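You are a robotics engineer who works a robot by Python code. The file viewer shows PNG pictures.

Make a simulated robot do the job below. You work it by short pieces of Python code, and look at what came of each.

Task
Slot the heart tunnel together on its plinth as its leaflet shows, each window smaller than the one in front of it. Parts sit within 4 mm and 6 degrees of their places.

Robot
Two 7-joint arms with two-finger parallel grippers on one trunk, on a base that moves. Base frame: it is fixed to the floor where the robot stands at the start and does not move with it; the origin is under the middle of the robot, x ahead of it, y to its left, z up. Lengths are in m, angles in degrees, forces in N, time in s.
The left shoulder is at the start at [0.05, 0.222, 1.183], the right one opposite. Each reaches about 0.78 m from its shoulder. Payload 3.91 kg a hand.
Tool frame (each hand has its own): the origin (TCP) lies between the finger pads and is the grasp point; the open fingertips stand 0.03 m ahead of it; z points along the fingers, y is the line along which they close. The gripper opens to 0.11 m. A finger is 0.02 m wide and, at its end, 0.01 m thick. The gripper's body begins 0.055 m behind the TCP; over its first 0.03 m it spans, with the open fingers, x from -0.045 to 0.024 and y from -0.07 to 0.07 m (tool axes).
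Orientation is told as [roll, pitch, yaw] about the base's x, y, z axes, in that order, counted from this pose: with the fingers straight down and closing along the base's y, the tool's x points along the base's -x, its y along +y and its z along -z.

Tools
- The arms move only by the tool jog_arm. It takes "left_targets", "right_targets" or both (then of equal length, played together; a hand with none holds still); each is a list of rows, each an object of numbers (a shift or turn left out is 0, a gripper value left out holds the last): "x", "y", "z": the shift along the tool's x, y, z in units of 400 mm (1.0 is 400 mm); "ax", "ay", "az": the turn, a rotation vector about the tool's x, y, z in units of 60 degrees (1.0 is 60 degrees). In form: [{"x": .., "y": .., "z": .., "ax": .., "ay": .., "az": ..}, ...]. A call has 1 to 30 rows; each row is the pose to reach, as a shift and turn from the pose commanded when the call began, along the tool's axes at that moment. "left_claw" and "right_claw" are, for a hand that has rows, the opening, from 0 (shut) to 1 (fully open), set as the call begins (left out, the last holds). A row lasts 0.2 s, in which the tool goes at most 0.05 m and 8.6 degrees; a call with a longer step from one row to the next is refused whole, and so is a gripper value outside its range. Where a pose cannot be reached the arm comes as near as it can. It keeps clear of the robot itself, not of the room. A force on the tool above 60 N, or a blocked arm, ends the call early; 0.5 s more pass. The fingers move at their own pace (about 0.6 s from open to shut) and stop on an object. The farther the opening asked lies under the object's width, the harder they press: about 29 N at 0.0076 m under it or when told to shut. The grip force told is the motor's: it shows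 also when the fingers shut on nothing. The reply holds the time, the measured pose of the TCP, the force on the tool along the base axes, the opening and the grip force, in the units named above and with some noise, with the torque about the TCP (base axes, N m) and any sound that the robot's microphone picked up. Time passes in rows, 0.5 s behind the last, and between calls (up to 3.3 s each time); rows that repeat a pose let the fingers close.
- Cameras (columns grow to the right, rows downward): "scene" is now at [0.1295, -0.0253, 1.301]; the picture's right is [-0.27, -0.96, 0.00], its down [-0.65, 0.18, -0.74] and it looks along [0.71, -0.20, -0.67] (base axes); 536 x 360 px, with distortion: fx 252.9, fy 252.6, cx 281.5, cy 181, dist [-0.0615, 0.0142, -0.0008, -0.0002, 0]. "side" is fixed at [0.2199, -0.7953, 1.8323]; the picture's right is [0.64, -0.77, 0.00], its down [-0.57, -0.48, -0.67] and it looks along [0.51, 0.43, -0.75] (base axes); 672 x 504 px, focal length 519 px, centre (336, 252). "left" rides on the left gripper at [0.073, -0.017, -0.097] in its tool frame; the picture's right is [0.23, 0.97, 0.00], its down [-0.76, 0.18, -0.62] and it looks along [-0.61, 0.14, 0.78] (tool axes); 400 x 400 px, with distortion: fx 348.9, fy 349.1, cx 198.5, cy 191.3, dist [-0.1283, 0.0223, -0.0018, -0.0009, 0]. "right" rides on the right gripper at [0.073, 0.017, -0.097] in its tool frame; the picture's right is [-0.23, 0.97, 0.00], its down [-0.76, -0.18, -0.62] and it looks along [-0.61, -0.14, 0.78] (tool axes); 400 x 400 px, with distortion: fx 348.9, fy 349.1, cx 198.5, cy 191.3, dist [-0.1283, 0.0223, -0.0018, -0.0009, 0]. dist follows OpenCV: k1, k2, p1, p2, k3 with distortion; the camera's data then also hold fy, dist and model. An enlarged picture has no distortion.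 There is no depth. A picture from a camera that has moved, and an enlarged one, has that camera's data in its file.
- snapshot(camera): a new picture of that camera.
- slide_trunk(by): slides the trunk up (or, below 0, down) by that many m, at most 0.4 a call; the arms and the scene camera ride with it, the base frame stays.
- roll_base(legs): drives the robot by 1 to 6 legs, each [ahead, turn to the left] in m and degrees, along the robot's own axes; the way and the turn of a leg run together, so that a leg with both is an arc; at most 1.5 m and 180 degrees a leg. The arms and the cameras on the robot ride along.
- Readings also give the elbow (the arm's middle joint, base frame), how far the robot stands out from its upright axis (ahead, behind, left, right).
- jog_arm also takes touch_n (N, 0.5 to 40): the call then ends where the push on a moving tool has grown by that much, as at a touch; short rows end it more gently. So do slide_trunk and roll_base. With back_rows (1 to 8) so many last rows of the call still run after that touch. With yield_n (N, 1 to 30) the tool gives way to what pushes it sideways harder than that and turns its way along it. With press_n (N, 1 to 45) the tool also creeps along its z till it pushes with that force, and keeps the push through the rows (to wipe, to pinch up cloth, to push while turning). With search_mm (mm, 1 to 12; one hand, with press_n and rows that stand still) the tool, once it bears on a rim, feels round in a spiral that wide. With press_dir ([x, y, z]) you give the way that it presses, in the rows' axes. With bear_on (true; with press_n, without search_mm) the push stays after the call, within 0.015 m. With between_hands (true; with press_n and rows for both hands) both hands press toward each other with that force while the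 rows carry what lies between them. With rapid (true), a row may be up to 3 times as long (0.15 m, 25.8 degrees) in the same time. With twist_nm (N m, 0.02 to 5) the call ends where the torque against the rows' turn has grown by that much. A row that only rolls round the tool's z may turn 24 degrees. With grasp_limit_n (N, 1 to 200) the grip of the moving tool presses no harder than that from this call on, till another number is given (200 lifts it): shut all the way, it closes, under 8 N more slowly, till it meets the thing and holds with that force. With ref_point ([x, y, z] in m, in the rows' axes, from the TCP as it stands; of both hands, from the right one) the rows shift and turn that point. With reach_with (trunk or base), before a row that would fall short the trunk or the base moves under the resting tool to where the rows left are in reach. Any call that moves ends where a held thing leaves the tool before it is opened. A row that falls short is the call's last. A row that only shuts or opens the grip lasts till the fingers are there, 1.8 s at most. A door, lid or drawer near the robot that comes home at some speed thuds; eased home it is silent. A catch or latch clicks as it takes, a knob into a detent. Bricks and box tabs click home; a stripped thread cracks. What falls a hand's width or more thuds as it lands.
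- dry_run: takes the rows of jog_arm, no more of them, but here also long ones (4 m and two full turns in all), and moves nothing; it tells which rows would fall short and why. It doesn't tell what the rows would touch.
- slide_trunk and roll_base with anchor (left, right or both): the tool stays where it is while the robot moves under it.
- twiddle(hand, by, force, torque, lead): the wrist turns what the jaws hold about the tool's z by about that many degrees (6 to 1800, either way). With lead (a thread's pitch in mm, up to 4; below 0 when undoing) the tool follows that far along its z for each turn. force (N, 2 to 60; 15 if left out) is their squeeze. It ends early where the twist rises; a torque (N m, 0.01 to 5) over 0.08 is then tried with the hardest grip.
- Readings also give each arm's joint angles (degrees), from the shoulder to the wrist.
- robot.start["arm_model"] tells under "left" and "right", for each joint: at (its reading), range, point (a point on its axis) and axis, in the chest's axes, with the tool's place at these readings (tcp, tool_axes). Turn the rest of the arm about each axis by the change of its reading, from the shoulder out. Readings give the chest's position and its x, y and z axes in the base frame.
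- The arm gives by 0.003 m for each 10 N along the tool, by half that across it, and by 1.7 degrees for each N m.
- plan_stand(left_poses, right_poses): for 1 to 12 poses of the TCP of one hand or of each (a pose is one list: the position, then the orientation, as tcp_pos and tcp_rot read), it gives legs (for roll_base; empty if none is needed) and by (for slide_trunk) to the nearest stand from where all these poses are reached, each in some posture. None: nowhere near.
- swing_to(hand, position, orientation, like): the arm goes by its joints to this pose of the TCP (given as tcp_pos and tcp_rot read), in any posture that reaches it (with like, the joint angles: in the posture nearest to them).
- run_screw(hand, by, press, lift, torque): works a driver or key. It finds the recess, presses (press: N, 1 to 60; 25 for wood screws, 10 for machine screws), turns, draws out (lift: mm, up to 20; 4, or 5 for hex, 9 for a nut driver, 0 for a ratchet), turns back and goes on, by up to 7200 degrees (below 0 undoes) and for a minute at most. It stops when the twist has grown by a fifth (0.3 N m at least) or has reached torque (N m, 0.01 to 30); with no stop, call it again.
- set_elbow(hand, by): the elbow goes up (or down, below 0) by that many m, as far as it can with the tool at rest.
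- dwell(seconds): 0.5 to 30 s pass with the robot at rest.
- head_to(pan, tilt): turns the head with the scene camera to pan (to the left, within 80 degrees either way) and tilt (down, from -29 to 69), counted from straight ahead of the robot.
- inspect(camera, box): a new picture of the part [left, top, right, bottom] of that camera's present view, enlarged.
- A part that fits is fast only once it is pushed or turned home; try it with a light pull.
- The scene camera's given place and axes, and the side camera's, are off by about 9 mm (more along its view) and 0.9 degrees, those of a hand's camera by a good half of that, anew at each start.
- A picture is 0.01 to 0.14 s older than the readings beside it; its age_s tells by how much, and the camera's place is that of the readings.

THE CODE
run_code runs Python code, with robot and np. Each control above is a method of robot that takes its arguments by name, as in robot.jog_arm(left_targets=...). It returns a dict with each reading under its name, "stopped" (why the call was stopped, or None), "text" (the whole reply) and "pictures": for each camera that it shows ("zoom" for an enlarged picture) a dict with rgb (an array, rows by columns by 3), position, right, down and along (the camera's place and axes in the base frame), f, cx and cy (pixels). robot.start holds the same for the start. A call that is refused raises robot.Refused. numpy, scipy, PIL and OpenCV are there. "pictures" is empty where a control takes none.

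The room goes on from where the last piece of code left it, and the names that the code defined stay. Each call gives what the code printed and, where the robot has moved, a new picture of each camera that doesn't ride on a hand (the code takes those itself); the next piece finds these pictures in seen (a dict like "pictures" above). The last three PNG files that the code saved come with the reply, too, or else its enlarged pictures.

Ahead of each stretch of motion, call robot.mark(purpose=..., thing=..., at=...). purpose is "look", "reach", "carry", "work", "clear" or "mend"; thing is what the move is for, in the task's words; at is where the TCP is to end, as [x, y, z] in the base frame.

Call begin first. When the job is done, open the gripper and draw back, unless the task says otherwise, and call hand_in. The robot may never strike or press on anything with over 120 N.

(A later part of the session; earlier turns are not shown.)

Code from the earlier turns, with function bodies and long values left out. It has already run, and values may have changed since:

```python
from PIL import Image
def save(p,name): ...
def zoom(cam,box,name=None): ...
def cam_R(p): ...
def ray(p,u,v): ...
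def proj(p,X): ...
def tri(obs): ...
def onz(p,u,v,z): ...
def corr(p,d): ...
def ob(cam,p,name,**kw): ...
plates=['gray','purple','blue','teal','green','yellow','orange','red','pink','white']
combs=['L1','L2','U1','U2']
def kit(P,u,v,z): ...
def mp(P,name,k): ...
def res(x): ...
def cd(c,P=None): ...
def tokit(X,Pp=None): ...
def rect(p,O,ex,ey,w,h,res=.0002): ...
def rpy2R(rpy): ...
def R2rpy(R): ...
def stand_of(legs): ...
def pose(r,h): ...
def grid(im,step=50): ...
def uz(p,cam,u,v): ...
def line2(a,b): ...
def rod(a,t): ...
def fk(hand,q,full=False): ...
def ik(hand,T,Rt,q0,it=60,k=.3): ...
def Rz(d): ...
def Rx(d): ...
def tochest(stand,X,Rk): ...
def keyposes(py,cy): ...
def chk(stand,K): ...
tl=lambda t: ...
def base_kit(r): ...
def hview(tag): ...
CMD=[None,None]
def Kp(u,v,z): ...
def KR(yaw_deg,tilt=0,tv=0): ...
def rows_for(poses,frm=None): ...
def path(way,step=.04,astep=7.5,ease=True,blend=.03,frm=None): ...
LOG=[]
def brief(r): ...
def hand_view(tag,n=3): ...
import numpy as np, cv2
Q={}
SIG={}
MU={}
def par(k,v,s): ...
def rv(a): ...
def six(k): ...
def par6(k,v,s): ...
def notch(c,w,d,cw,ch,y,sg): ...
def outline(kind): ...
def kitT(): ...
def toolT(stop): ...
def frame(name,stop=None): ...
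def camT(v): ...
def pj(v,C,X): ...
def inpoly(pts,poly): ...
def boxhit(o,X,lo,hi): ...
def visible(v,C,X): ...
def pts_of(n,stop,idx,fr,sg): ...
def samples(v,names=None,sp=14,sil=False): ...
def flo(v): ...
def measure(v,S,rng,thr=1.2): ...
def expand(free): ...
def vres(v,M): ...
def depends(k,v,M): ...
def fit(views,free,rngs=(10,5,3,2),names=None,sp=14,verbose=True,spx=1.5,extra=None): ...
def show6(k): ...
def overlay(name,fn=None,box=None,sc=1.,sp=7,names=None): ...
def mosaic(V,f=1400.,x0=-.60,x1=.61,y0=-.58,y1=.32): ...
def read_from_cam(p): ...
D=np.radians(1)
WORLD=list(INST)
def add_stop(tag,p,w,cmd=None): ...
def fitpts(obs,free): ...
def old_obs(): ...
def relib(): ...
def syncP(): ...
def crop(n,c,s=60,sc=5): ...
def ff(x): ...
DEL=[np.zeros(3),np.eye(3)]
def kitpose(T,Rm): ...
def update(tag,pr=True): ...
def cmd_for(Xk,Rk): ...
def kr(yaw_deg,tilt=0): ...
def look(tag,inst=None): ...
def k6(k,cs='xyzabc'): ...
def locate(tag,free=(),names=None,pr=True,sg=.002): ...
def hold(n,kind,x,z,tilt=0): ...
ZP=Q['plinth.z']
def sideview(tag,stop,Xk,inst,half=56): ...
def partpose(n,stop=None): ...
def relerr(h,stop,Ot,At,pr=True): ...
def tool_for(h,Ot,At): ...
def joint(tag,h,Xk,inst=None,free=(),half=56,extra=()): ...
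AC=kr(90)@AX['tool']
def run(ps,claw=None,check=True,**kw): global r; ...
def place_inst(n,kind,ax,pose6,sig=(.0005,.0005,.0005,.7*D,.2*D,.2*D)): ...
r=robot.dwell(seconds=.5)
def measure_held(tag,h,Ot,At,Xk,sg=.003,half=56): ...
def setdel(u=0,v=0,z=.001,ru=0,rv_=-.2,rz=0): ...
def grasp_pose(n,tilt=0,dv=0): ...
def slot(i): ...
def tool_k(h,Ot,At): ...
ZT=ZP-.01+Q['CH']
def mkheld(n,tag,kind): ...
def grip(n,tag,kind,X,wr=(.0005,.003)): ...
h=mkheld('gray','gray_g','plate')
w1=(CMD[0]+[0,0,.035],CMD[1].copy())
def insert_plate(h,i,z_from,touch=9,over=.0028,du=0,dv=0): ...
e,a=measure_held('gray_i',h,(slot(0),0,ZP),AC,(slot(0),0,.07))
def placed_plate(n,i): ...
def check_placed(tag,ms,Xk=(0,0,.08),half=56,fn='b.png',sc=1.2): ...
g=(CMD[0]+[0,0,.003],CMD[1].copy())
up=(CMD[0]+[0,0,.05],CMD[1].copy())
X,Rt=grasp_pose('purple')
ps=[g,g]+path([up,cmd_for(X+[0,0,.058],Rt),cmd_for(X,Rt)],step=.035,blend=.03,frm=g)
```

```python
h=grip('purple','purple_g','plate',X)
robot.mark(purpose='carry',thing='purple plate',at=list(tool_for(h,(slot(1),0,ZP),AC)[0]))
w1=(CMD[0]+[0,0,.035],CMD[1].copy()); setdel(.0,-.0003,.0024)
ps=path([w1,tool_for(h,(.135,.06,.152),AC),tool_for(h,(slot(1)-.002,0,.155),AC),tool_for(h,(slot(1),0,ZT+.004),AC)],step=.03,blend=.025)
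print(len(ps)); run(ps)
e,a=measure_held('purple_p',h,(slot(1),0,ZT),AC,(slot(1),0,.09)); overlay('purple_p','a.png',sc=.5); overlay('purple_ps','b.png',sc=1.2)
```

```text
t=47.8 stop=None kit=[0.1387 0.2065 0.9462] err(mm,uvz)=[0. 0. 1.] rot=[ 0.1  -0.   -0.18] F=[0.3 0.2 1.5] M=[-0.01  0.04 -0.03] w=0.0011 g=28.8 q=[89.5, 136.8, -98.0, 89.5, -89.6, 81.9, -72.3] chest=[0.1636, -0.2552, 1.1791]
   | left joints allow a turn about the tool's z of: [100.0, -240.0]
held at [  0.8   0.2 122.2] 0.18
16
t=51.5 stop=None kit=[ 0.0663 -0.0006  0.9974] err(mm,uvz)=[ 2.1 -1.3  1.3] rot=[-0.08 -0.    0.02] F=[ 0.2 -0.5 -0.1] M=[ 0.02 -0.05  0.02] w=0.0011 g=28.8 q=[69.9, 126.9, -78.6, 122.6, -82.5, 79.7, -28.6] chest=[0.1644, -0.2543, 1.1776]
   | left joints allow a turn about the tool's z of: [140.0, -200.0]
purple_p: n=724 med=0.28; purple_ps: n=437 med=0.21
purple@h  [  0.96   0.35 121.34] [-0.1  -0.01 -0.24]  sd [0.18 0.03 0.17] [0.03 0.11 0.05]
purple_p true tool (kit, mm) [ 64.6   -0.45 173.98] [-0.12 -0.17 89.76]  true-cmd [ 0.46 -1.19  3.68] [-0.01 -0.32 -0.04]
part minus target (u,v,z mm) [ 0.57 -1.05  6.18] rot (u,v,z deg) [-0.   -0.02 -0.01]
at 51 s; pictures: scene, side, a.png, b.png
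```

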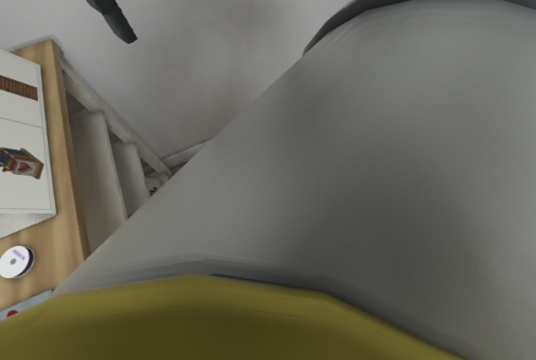

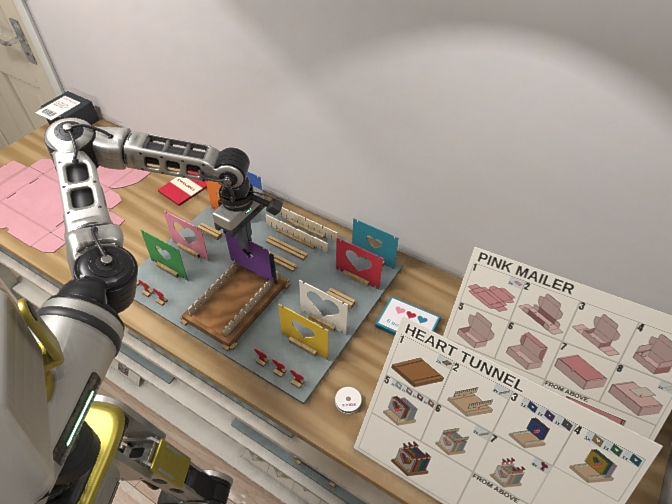

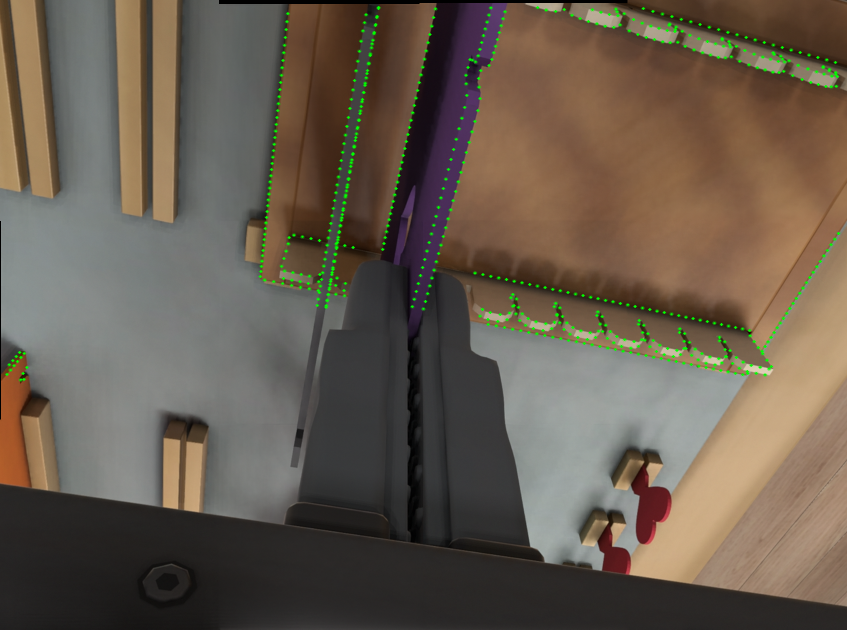

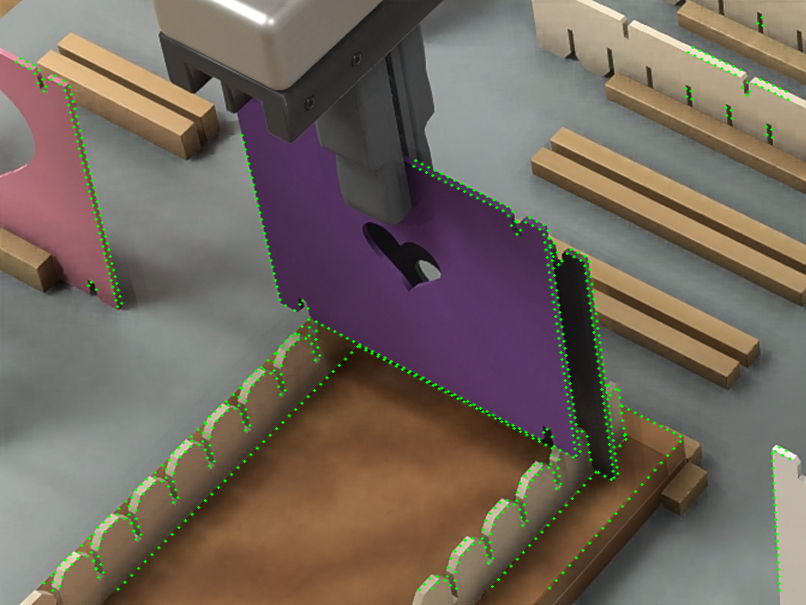

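```python
def release(n,i,name,rise=.04,w=.007):
    m=placed_plate(n,i); robot.mark(purpose='clear',thing=name,at=list(CMD[0]+[0,0,rise]))
    g=(CMD[0]+[0,0,.003],CMD[1].copy()); run([g,g]+path([(CMD[0]+[0,0,rise],CMD[1].copy())],step=.02,ease=False,frm=g),claw=w); return m
insert_plate(h,1,ZT+e[2])
e,a=measure_held('purple_i',h,(slot(1),0,ZP),AC,(slot(1),0,.07))
if e[2]<.0015:
    m=release('purple',1,'purple plate')
    look('purple_r'); locate('purple_r',sg=.003,names=[n for n in WORLD if n not in('gL','gR',m)]); check_placed('purple_r',['gray@p',m],Xk=(.05,0,.08)); overlay('purple_r','a.png',sc=.5)
```

```text
t=53.8 stop=stopped in row 8 (left hand): the force on the tool changed by as much as was asked; the commanded pose now lies on the row's line, as far along as the tool got kit=[0.0637 0.002  0.9677] err(mm,uvz)=[ 2.1 -1.3  1.3] rot=[-0.08 -0.12  0.01] F=[0.7 0.9 0.9] M=[-0.01  0.03  0.01] w=0.0011 g=28.9 q=[68.6, 125.6, -84.3, 122.8, -85.8, 73.6, -27.8] chest=[0.1643, -0.2544, 1.1775]
   | left joints allow a turn about the tool's z of: [140.0, -200.0] / stopped in row 8 (left hand): the force on the tool changed by as much as was asked; the commanded pose now lies on the row's line, as far along as the tool got
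purple_i: n=709 med=0.32; purple_is: n=429 med=0.24
purple@h  [  1.15   0.35 121.41] [-0.08  0.02 -0.26]  sd [0.21 0.04 0.19] [0.03 0.13 0.05]
purple_i true tool (kit, mm) [ 63.94   0.07 142.27] [-0.08 -0.16 89.76]  true-cmd [ 2.37 -3.24  1.67] [-0.02 -0.29 -0.05]
part minus target (u,v,z mm) [-0.17 -0.74  0.74] rot (u,v,z deg) [-0.04  0.01  0.02]
t=55.1 stop=None kit=[0.0639 0.0036 1.0079] err(mm,uvz)=[2.4 0.3 1.5] rot=[-0.08 -0.22  0.01] F=[-0.3 -0.1  0.3] M=[-0.01 -0.01 -0.02] w=0.0077 g=0.0 q=[68.7, 128.1, -76.4, 122.9, -80.9, 80.3, -29.4] chest=[0.1645, -0.2543, 1.1776]
   | left joints allow a turn about the tool's z of: [140.0, -200.0]
purple_r: n=561 med=0.28
score 0.93
epurple_r [0.53 0.82 0.85] [-0.13 -0.17 -0.13]  sd [0.04 0.18 0.11] [0.07 0.02 0.01]
purple_r true tool (kit, mm) [ 63.62   3.51 183.59] [-0.05  0.03 89.77]  true-cmd [2.04 0.2  2.99] [-0.21 -0.27 -0.04]
purple_rc: n=241 med=0.10; purple_r: n=293 med=0.11
gray@p    [82.2   0.11 20.35] [-0.01 -0.16 -0.03]  sd [0.04 0.18 0.18] [0.14 0.02 0.04]
purple@p  [63.72 -0.33 20.63] [-0.04 -0.   -0.01]  sd [0.04 0.17 0.13] [0.12 0.03 0.04]
at 55 s; pictures: scene, side, b.png, a.png
```

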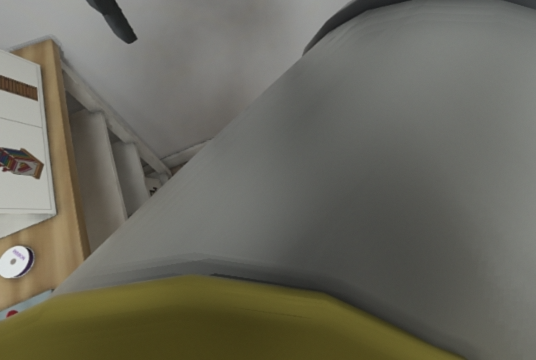

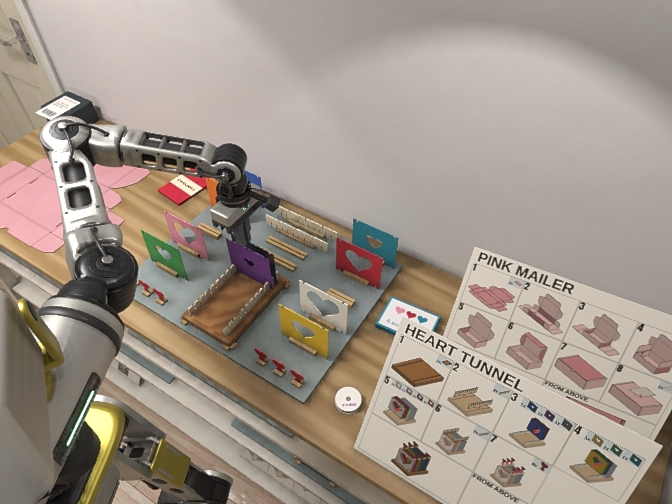

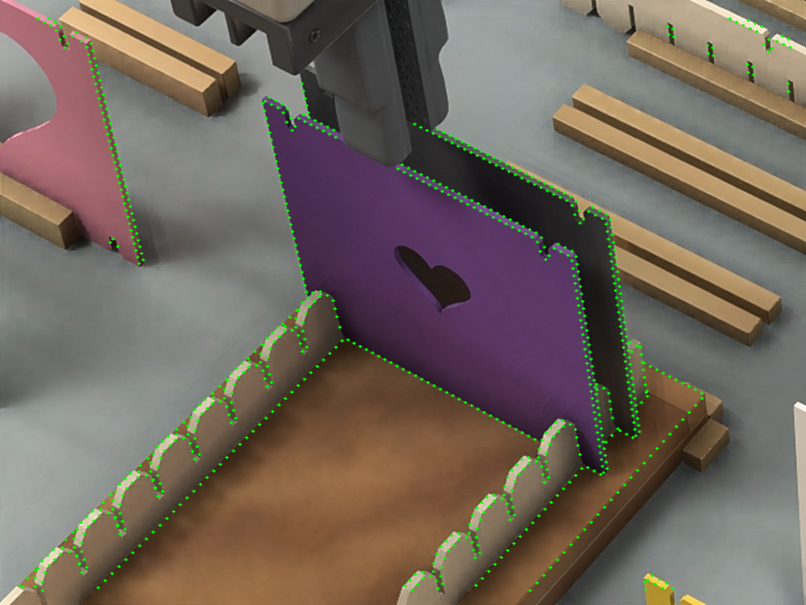

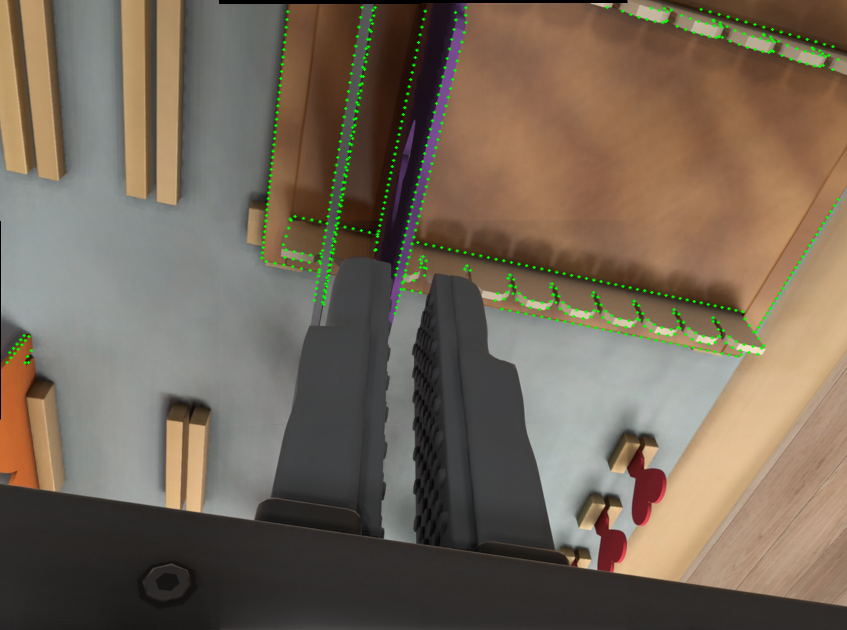

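```python
sh=kitT()[1]@np.array([.0021,-.0015,0]); CMD[0]=CMD[0]+sh; DEL[0]=DEL[0]-sh
def run(ps,claw=None,check=True,**kw):
    global r
    rows=rows_for(ps); off=np.array(r['left_tcp_pos'])-CMD[0]; line=[tuple(CMD)]+list(ps)
    if check:
        d=robot.dry_run(left_targets=rows)
        if 'every row is in reach' not in d['text']: raise RuntimeError(d['text'])
    if claw is not None: kw['left_claw']=claw/.11
    r=robot.jog_arm(left_targets=rows,**kw)
    if r['stopped'] is None: CMD[:]=[np.array(ps[-1][0]),np.array(ps[-1][1])]
    else:
        T=np.array(r['left_tcp_pos'])-off; best=None
        for (a,Ra),(b,Rb) in zip(line[:-1],line[1:]):
            t=np.clip((T-a)@(b-a)/max((b-a)@(b-a),1e-12),0,1); p=a+t*(b-a)
            if best is None or np.linalg.norm(p-T)<best[0]: best=(np.linalg.norm(p-T),p,Rb)
        CMD[:]=[best[1],np.array(best[2])]
    LOG.append((CMD[0].copy(),CMD[1].copy(),{k:v for k,v in r.items() if k!='pictures'}))
    brief(r); return r
def camdict(v):
    C=camT(v); q=dict(v['img']); q['position']=C[0]; q['right'],q['down'],q['along']=C[1]; return q
wv=dict(cam='side',img=zoom('side',[215,150,415,300])); K,RK=kitT()
im=rect(camdict(wv),K+RK@[.42,.3,-.004],-RK[:,1],-RK[:,0],.6,.16,.0005); Image.fromarray(grid(im,40)).save('a.png')
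for tilt in(14,18,22):
    X,Rt=grasp_pose('blue',tilt); setdel(.001,0,.003)
    ps=path([cmd_for(X+[-.03,-.03,.065],Rt),cmd_for(X+[0,0,.045],Rt),cmd_for(X+[.002,0,0],Rt),cmd_for(X+[.002,0,.03],Rt),cmd_for(X+[0,-.19,.06],Rt),cmd_for(X+[-.15,-.19,.155],Rt)],step=.045,blend=0)
    print(tilt,len(ps),robot.dry_run(left_targets=rows_for(ps))['text'])
update('purple_r',False); DEL[0]=DEL[0]-sh
```

```text
14 19 every row is in reach
18 19 every row is in reach
22 19 every row is in reach
at 55 s; pictures: scene, side, a.png
```

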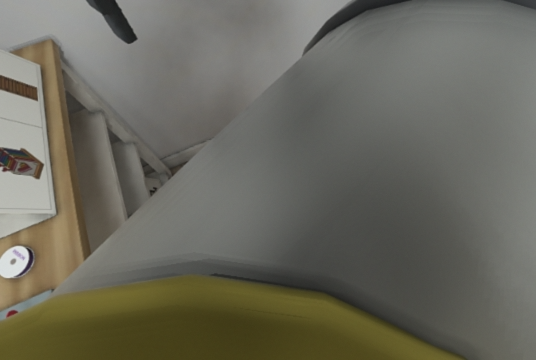

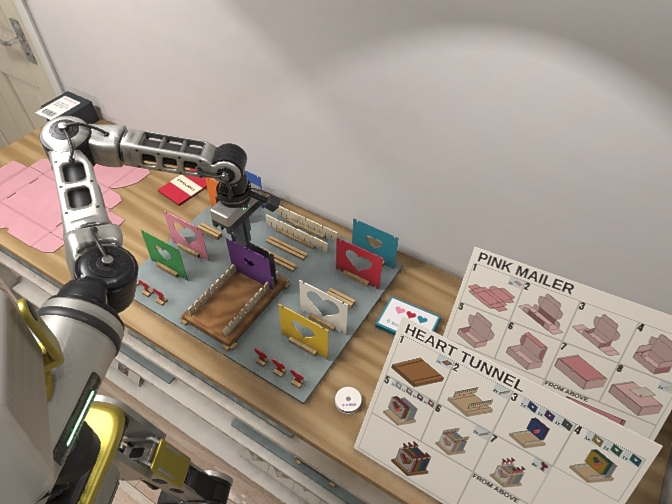

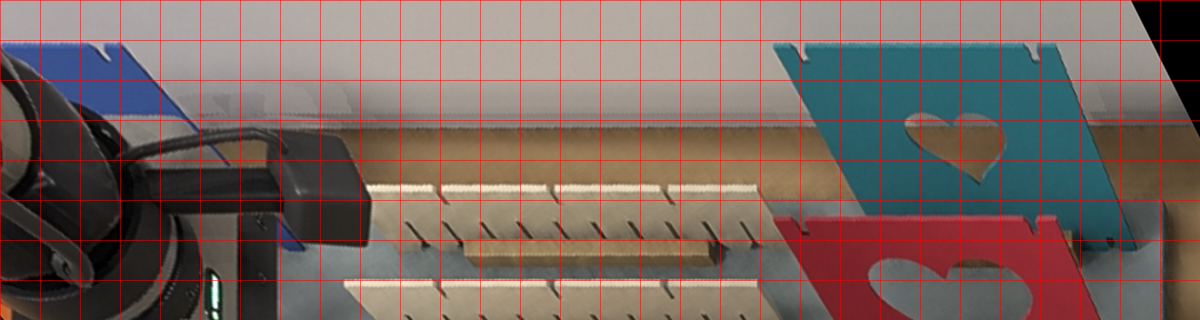

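```python
X,Rt=grasp_pose('blue',18); setdel(.001,0,.003)
robot.mark(purpose='reach',thing='blue plate',at=list(cmd_for(X,Rt)[0]))
ps=path([cmd_for(X+[-.05,-.03,.065],Rt),cmd_for(X+[-.003,0,.035],Rt)],step=.035,blend=.04)
print(len(ps)); run(ps,claw=.022)
look('blue_h'); locate('blue_h',['blue','orange'],sg=.003); overlay('blue_h','a.png',sc=.6); print(X)
```

```text
11
t=57.8 stop=None kit=[0.2909 0.196  0.9794] err(mm,uvz)=[ 2.  -1.7 -1.3] rot=[-0.1  -0.2   0.22] F=[ 0.2 -0.  -0.1] M=[-0.03  0.03 -0.02] w=0.0219 g=0.0 q=[57.7, 101.9, -79.7, 44.5, -88.0, 82.5, -80.6] chest=[0.1645, -0.2544, 1.1776]
   | left joints allow a turn about the tool's z of: [90.0, -250.0]
blue_h: n=333 med=0.17
score 0.94
eblue_h   [6.25 1.85 0.2 ] [-0.04 -0.13  0.  ]  sd [1.32 1.31 0.37] [0.12 0.14 0.13]
blue      [296.09 206.85   0.  ] [0.   1.95 0.01]  sd [1.29 1.34 0.  ] [0.   0.16 0.14]
orange    [219.28 206.71   0.  ] [ 0.    1.77 -0.04]  sd [1.29 1.31 0.  ] [0.   0.17 0.15]
blue_h true tool (kit, mm) [294.32 197.71 154.39] [  0.07 -17.92  90.03]  true-cmd [ 5.47 -0.05 -0.46] [-0.08 -0.13  0.06]
[0.2929 0.1978 0.1229]
at 58 s; pictures: scene, side, a.png
```

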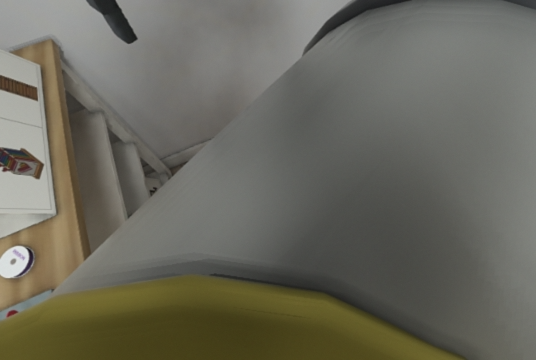

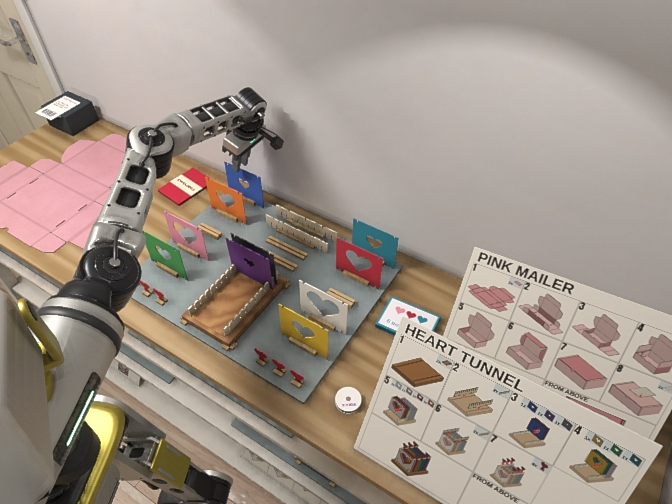

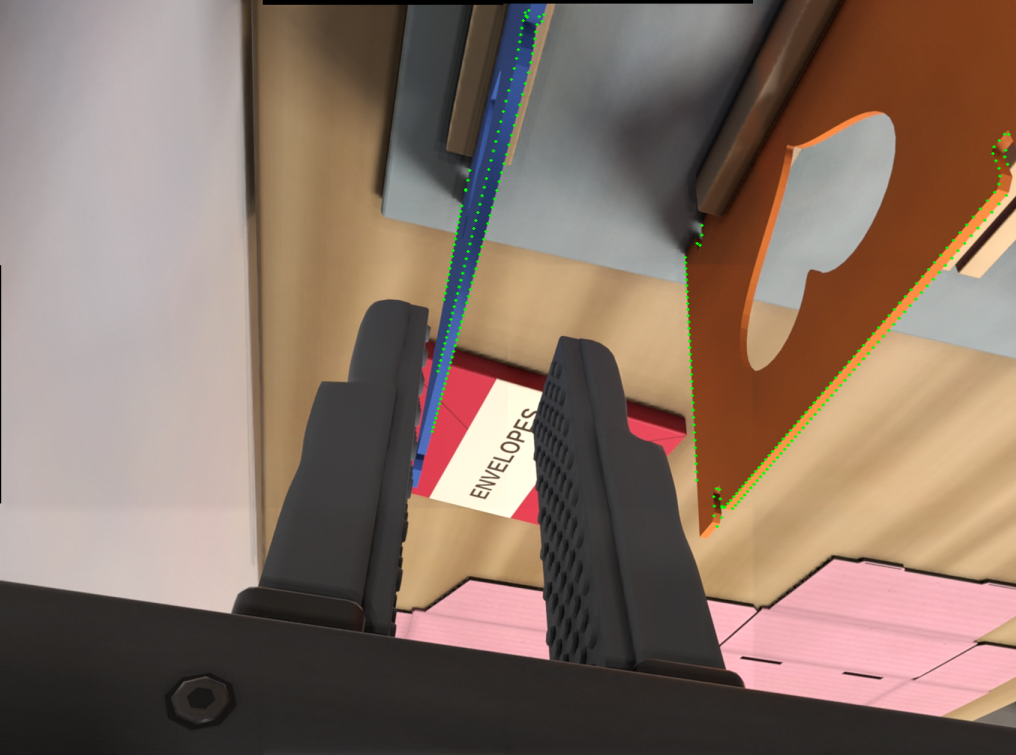

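```python
for n,x in dict(blue=.2926,orange=.2158).items(): Q[n+'.x']=x
for n in plates+combs:
    for c,s_ in zip('xybc',(.0003,.0003,.4*D,.1*D)): MU[n+'.'+c]=Q[n+'.'+c]; SIG[n+'.'+c]=s_
Q['eblue_h.x']-=.0035
locate('blue_h',['blue','orange'],sg=.002)
X,Rt=grasp_pose('blue',18)
run(path([cmd_for(X+[0,0,.02],Rt),cmd_for(X,Rt)],step=.015,blend=.006))
look('blue_g'); locate('blue_g',['blue'],sg=.002); overlay('blue_g','a.png',sc=.5); print(X)
```

```text
blue_h: n=332 med=0.16
score 0.95
eblue_h   [2.94 1.38 0.13] [-0.06 -0.07  0.  ]  sd [0.43 0.32 0.32] [0.1  0.13 0.07]
blue      [292.59 206.84   0.  ] [0.   2.02 0.01]  sd [0.24 0.28 0.  ] [0.   0.14 0.07]
orange    [215.78 206.7    0.  ] [ 0.    1.83 -0.04]  sd [0.24 0.28 0.  ] [0.   0.15 0.07]
blue_h true tool (kit, mm) [290.98 197.71 154.32] [  0.13 -17.91  90.02]  true-cmd [ 2.13 -0.05 -0.53] [-0.09 -0.08  0.06]
t=58.7 stop=None kit=[0.2879 0.1974 0.9473] err(mm,uvz)=[-2.8 -0.3 -1.9] rot=[ 0.01 -0.08  0.17] F=[ 0.2  0.3 -0.3] M=[0.01 0.01 0.02] w=0.0219 g=0.1 q=[56.8, 99.9, -86.7, 43.0, -82.5, 77.0, -80.4] chest=[0.1646, -0.2543, 1.1776]
   | left joints allow a turn about the tool's z of: [90.0, -250.0]
blue_g: n=327 med=0.17
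score 0.9
eblue_g   [ 4.93  1.74 -1.17] [-0.14 -0.05 -0.03]  sd [0.31 0.35 0.23] [0.07 0.08 0.06]
blue      [292.66 206.77   0.  ] [0.   2.   0.01]  sd [0.21 0.27 0.  ] [0.   0.09 0.06]
blue_g true tool (kit, mm) [291.7  198.52 122.58] [ -0.01 -17.96  90.07]  true-cmd [ 0.94  0.9  -0.81] [-0.12 -0.08  0.13]
[0.2929 0.1976 0.1229]
at 59 s; pictures: scene, side, a.png
```

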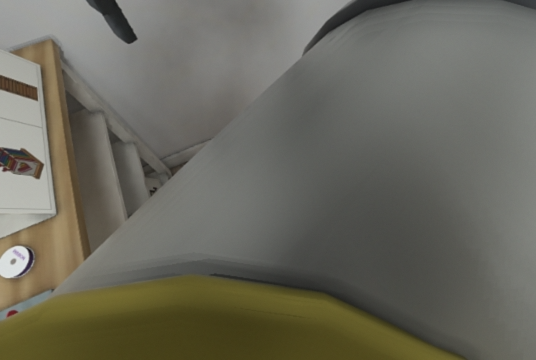

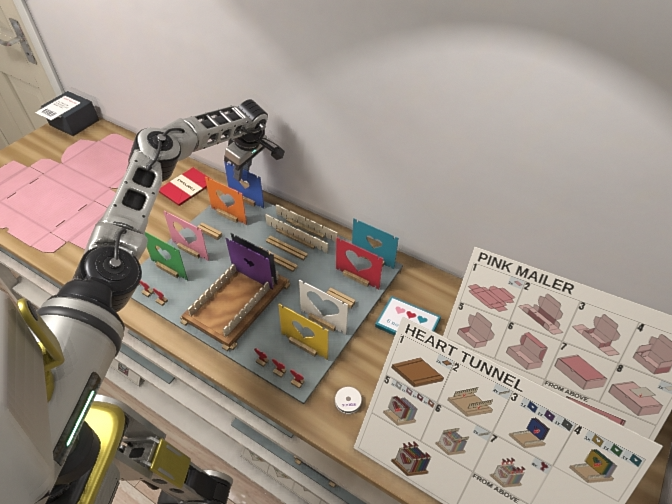

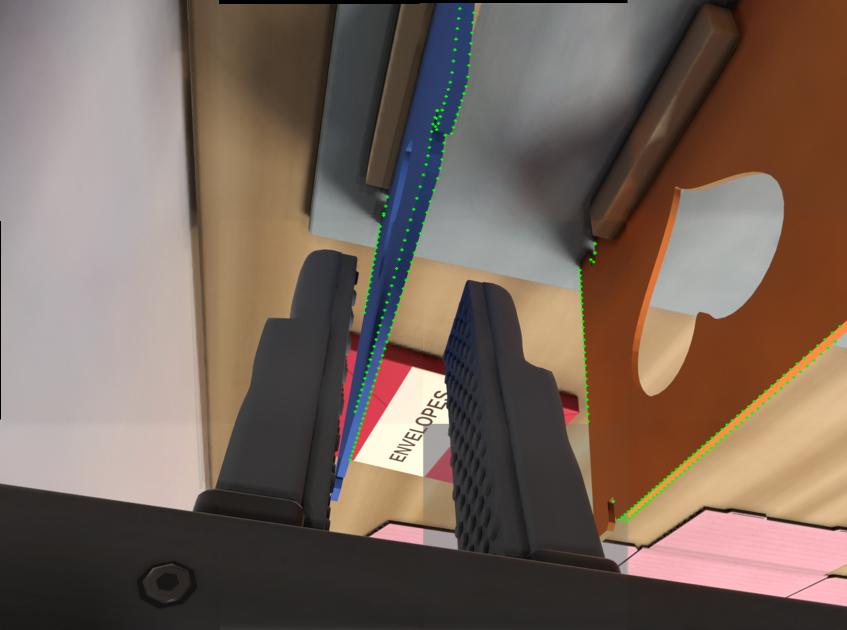

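```python
X[0]+=.0002
h=grip('blue','blue_g','plate',X)
robot.mark(purpose='carry',thing='blue plate',at=list(tool_for(h,(slot(2),0,ZP),AC)[0]))
w1=(CMD[0]+[0,0,.04],CMD[1].copy()); setdel(.0,-.001,.002)
ps=path([w1,tool_for(h,(.288,.16,.07),AC),tool_for(h,(.265,.05,.10),AC),tool_for(h,(.125,0,.155),AC),tool_for(h,(slot(2)-.002,0,.157),AC),tool_for(h,(slot(2),0,ZT+.004),AC)],step=.032,blend=.025)
print(len(ps)); run(ps)
e,a=measure_held('blue_p',h,(slot(2),0,ZT),AC,(slot(2),0,.09)); overlay('blue_p','a.png',sc=.5); overlay('blue_ps','b.png',sc=1.2)
```

```text
t=59.3 stop=None kit=[0.2901 0.1975 0.9482] err(mm,uvz)=[-1.9 -0.2 -1. ] rot=[ 0.01 -0.08  0.17] F=[-0.6  0.4 -0.3] M=[0.01 0.02 0.01] w=0.0008 g=29.2 q=[56.8, 99.4, -86.5, 41.9, -82.5, 77.2, -80.9] chest=[0.1644, -0.2543, 1.1776]
   | left joints allow a turn about the tool's z of: [90.0, -250.0]
held at [ 30.    0.  119.2] 17.96
19
t=63.5 stop=None kit=[ 0.0449 -0.0088  0.9962] err(mm,uvz)=[-1.1 -1.5 -0.7] rot=[ 0.24 -0.17 -0.06] F=[ 0.8 -0.4  0.5] M=[ 0.03 -0.01  0.  ] w=0.0008 g=28.9 q=[37.4, 121.8, -57.0, 125.7, -82.0, 81.6, -14.8] chest=[0.1639, -0.2551, 1.1787]
   | left joints allow a turn about the tool's z of: [150.0, -190.0]
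blue_p: n=870 med=0.31; blue_ps: n=465 med=0.23
blue@h    [ 31.39   0.24 118.27] [-0.1   0.04 -0.21]  sd [0.2  0.04 0.15] [0.02 0.11 0.05]
blue_p true tool (kit, mm) [ 45.37 -10.15 171.74] [  0.05 -18.22  89.63]  true-cmd [-0.69 -2.9   0.71] [ 0.25 -0.22 -0.17]
part minus target (u,v,z mm) [-0.66 -2.99  3.14] rot (u,v,z deg) [ 0.21  0.08 -0.13]
at 64 s; pictures: scene, side, a.png, b.png
```

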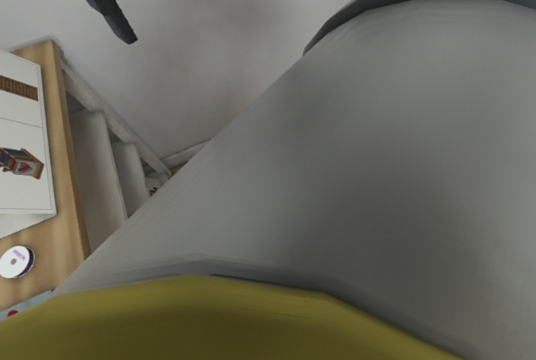

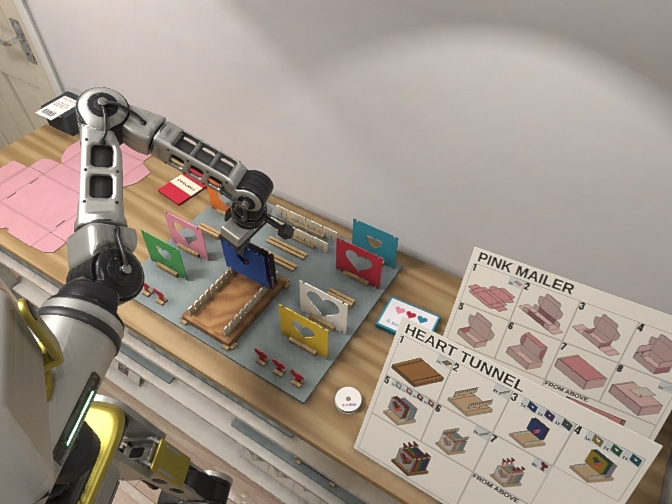

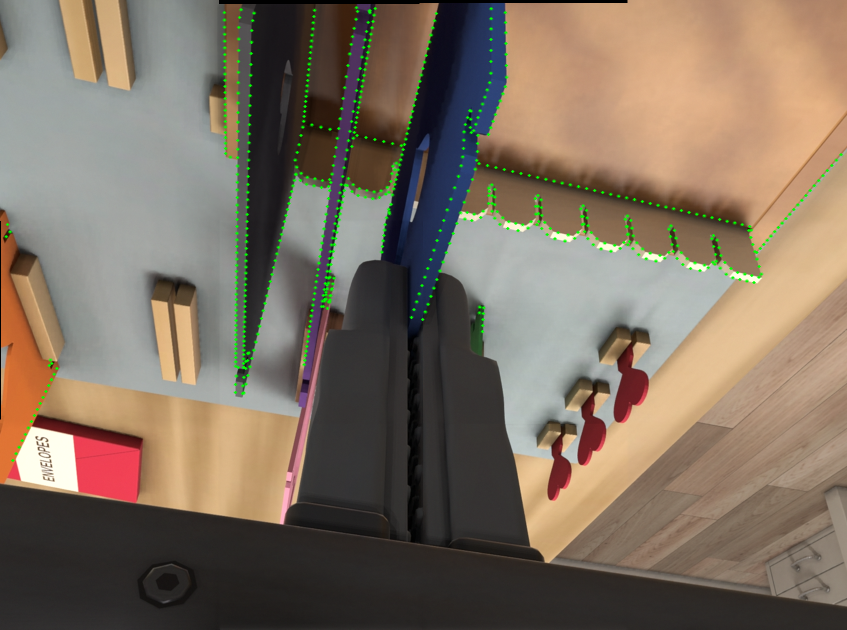

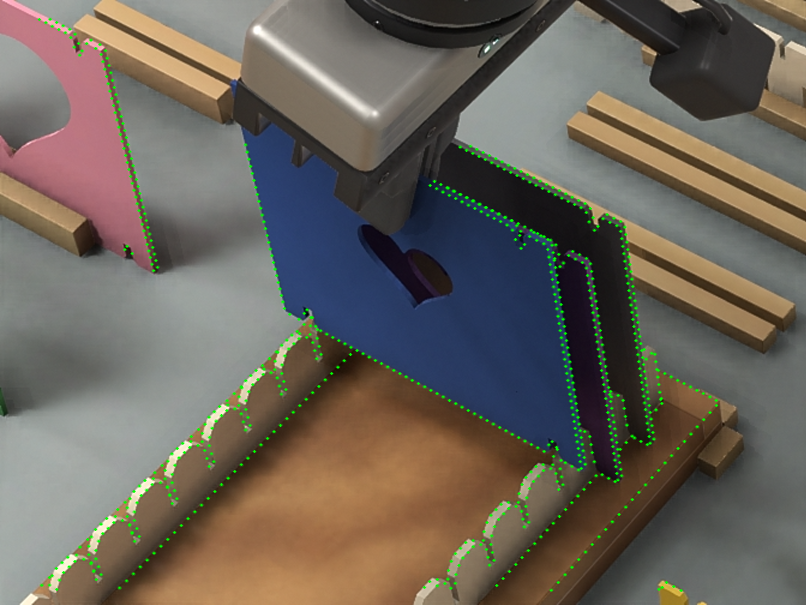

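```python
def seat(n,h,i,e,two=None):
    z=ZT+e[2]
    if two is None: two=abs(e[1])>.002 or abs(e[0])>.0025
    if two:
        zs=[z-.002,z-.007]+list(np.arange(z-.012,.034,-.005))+[.032]
        run([tool_for(h,(slot(i),0,zz),AC) for zz in zs],touch_n=8)
        e,a=measure_held(n+'_m',h,(slot(i),0,ZT),AC,(slot(i),0,.08)); z=ZT+e[2]
        if r['stopped']: return e,a
        run([tool_for(h,(slot(i)+.5*e[0],.2*e[1],zz),AC) for zz in (z-.002,.026,.022,ZP,ZP-.0022)],touch_n=10)
    else: insert_plate(h,i,z,touch=10,over=.0022)
    return measure_held(n+'_i',h,(slot(i),0,ZP),AC,(slot(i),0,.07))
def after(n,i,name):
    m=release(n,i,name)
    look(n+'_r'); locate(n+'_r',sg=.003,names=[k for k in WORLD if k not in('gL','gR',m)]); check_placed(n+'_r',[k+'@p' for k in plates[max(0,i-2):i+1]],Xk=(slot(i),0,.08)); overlay(n+'_r','a.png',sc=.5)
e,a=seat('blue',h,2,e)
if e[2]<.0015: after('blue',2,'blue plate')
```

```text
t=64.7 stop=None kit=[ 0.0471 -0.0037  0.9772] err(mm,uvz)=[ 0.5  0.1 -2.1] rot=[ 0.45 -0.09 -0.2 ] F=[-0.4  0.3  0.1] M=[0.01 0.07 0.01] w=0.0008 g=29.2 q=[36.5, 120.9, -60.1, 125.5, -84.4, 78.4, -14.4] chest=[0.1639, -0.2551, 1.1787]
   | left joints allow a turn about the tool's z of: [150.0, -190.0]
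blue_m: n=884 med=0.34; blue_ms: n=445 med=0.21
blue@h    [ 31.25   0.41 118.46] [-0.19 -0.   -0.21]  sd [0.2  0.04 0.15] [0.02 0.11 0.05]
blue_m true tool (kit, mm) [ 46.46  -5.52 153.38] [  0.1  -18.07  89.69]  true-cmd [-0.1  -1.71 -0.09] [ 0.32 -0.09 -0.22]
part minus target (u,v,z mm) [  0.16   1.51 -15.38] rot (u,v,z deg) [ 0.11  0.2  -0.02]
t=66.0 stop=None kit=[ 0.0464 -0.0047  0.9693] err(mm,uvz)=[0.4 0.1 3.1] rot=[ 0.25 -0.08 -0.18] F=[-0.8  0.4  4.9] M=[0.35 0.09 0.03] w=0.0008 g=28.8 q=[35.8, 119.8, -61.3, 125.4, -85.9, 76.8, -13.3] chest=[0.1634, -0.2552, 1.1788]
   | left joints allow a turn about the tool's z of: [160.0, -180.0]
blue_i: n=877 med=0.37; blue_is: n=440 med=0.40
blue@h    [ 31.38   0.43 118.16] [-0.22 -0.01 -0.23]  sd [0.23 0.04 0.17] [0.02 0.12 0.05]
blue_i true tool (kit, mm) [ 45.97  -6.35 143.03] [ -0.13 -17.84  89.77]  true-cmd [-0.08 -1.56  2.7 ] [ 0.19 -0.11 -0.24]
part minus target (u,v,z mm) [ 0.11 -0.01  0.82] rot (u,v,z deg) [-0.11  0.01  0.01]
t=67.1 stop=None kit=[ 0.0457 -0.0043  1.0071] err(mm,uvz)=[-0.4  0.5  0.9] rot=[-0.15  0.12 -0.32] F=[-0.3  0.5  0.2] M=[ 0.01 -0.01  0.  ] w=0.008 g=0.1 q=[38.0, 124.0, -56.7, 126.1, -80.4, 81.3, -16.5] chest=[0.1636, -0.2551, 1.1786]
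   | left joints allow a turn about the tool's z of: [150.0, -190.0]
blue_r: n=655 med=0.32
score 0.88
eblue_r   [ 1.15 -0.25  0.91] [-0.06 -0.15  0.04]  sd [0.05 0.25 0.11] [0.1  0.02 0.02]
blue_r true tool (kit, mm) [ 44.49  -5.65 181.41] [ -0.03 -17.4   89.71]  true-cmd [-1.56 -0.85  1.08] [-0.25 -0.01 -0.27]
blue_rc: n=329 med=0.14; blue_r: n=504 med=0.18
gray@p    [82.18 -0.5  20.45] [ 0.02 -0.17 -0.01]  sd [0.06 0.18 0.2 ] [0.13 0.03 0.03]
purple@p  [63.92 -0.37 20.75] [ 0.07  0.96 -0.  ]  sd [0.05 0.19 0.21] [0.15 0.03 0.03]
blue@p    [45.89 -0.16 20.77] [-0.02 -0.01 -0.01]  sd [0.06 0.17 0.14] [0.12 0.04 0.04]
at 67 s; pictures: scene, side, b.png, a.png
```

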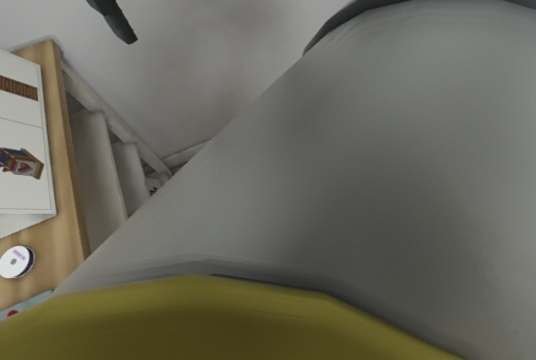

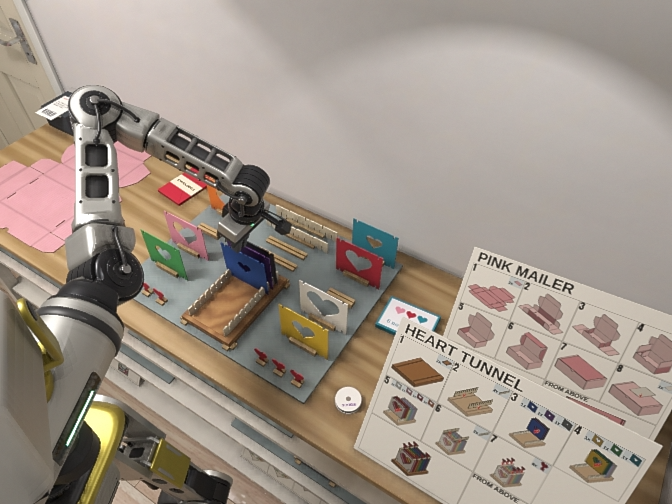

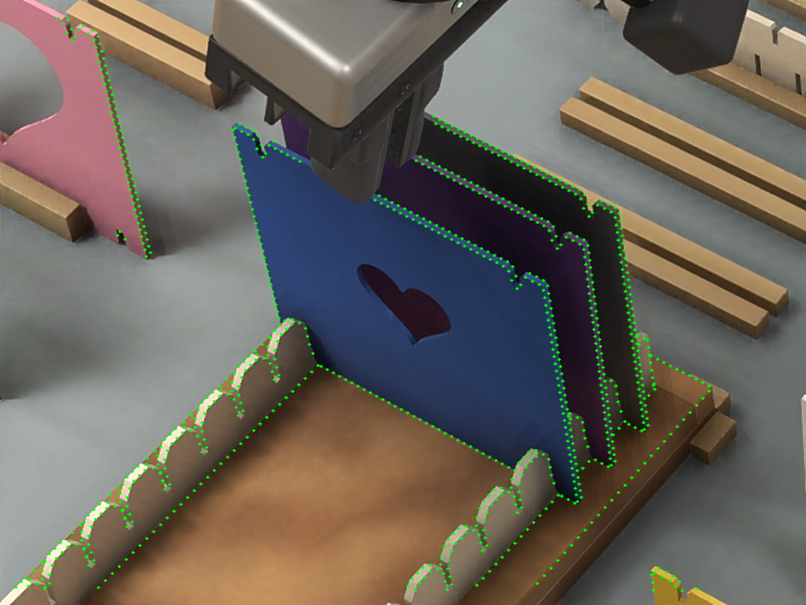

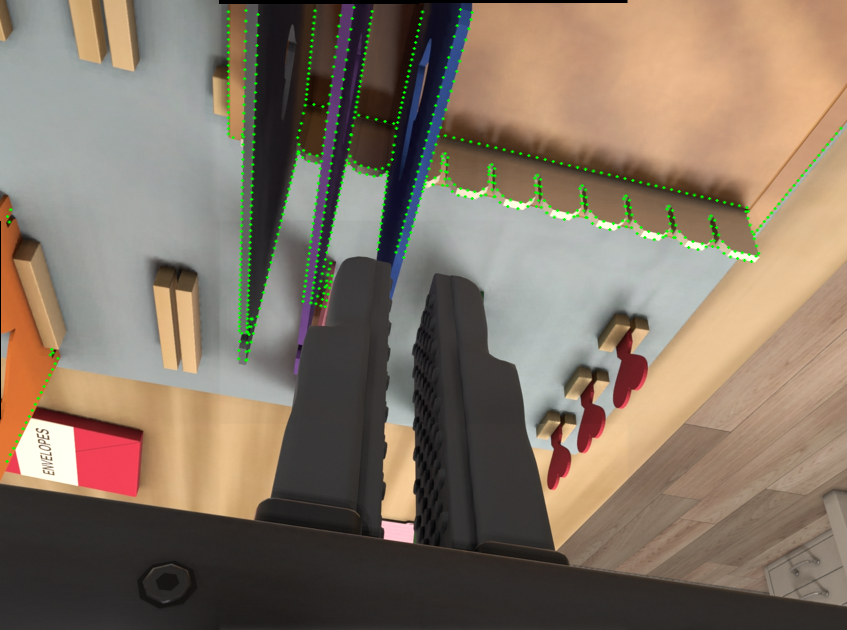

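```python
overlay('blue_r','c.png',box=(400,0,1000,800),sc=1.2)
X,Rt=grasp_pose('teal',-16); setdel(.001,-.0005,.001)
robot.mark(purpose='reach',thing='teal plate',at=list(cmd_for(X,Rt)[0]))
ps=path([cmd_for((.13,-.05,.195),kr(90,3)),cmd_for(X+[-.04,.02,.062],Rt),cmd_for(X+[-.002,0,.035],Rt)],step=.035,blend=.04)
full=ps+[cmd_for(X+[.002,0,z],Rt) for z in(.02,0,.04)]+path([cmd_for(X+[0,.15,.09],Rt)],frm=cmd_for(X+[0,0,.04],Rt),ease=False)
print(robot.dry_run(left_targets=rows_for(full))['text'])
print(len(ps)); run(ps,claw=.022)
look('teal_h'); locate('teal_h',['teal','red'],sg=.003); overlay('teal_h','a.png',sc=.5); print(X)
```

```text
every row is in reach
11
t=69.7 stop=None kit=[ 0.2886 -0.1975  0.9831] err(mm,uvz)=[-1.9  0.8  0.1] rot=[ 0.1  -0.2  -0.18] F=[ 0.2  1.  -0.1] M=[-0.02 -0.04  0.  ] w=0.0221 g=0.0 q=[59.8, 66.7, -35.2, 44.0, -104.3, 90.2, -54.5] chest=[0.1638, -0.2551, 1.1787]
   | left joints allow a turn about the tool's z of: [110.0, -230.0]
teal_h: n=345 med=0.25
score 0.9
eteal_h   [ 3.82 -0.52  0.48] [-0.03 -0.16  0.12]  sd [0.38 0.29 0.51] [0.07 0.13 0.06]
teal      [ 292.82 -206.94    0.  ] [0.   1.75 0.08]  sd [0.2  0.27 0.  ] [0.   0.15 0.06]
red       [ 215.85 -207.32    0.  ] [0.   1.86 0.11]  sd [0.23 0.24 0.  ] [0.   0.17 0.07]
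teal_h true tool (kit, mm) [ 292.11 -198.89  159.08] [-0.14 15.93 89.77]  true-cmd [ 1.64 -0.61  1.92] [ 0.07 -0.33 -0.2 ]
[ 0.2935 -0.1988  0.1232]
at 70 s; pictures: scene, side, c.png, a.png
```

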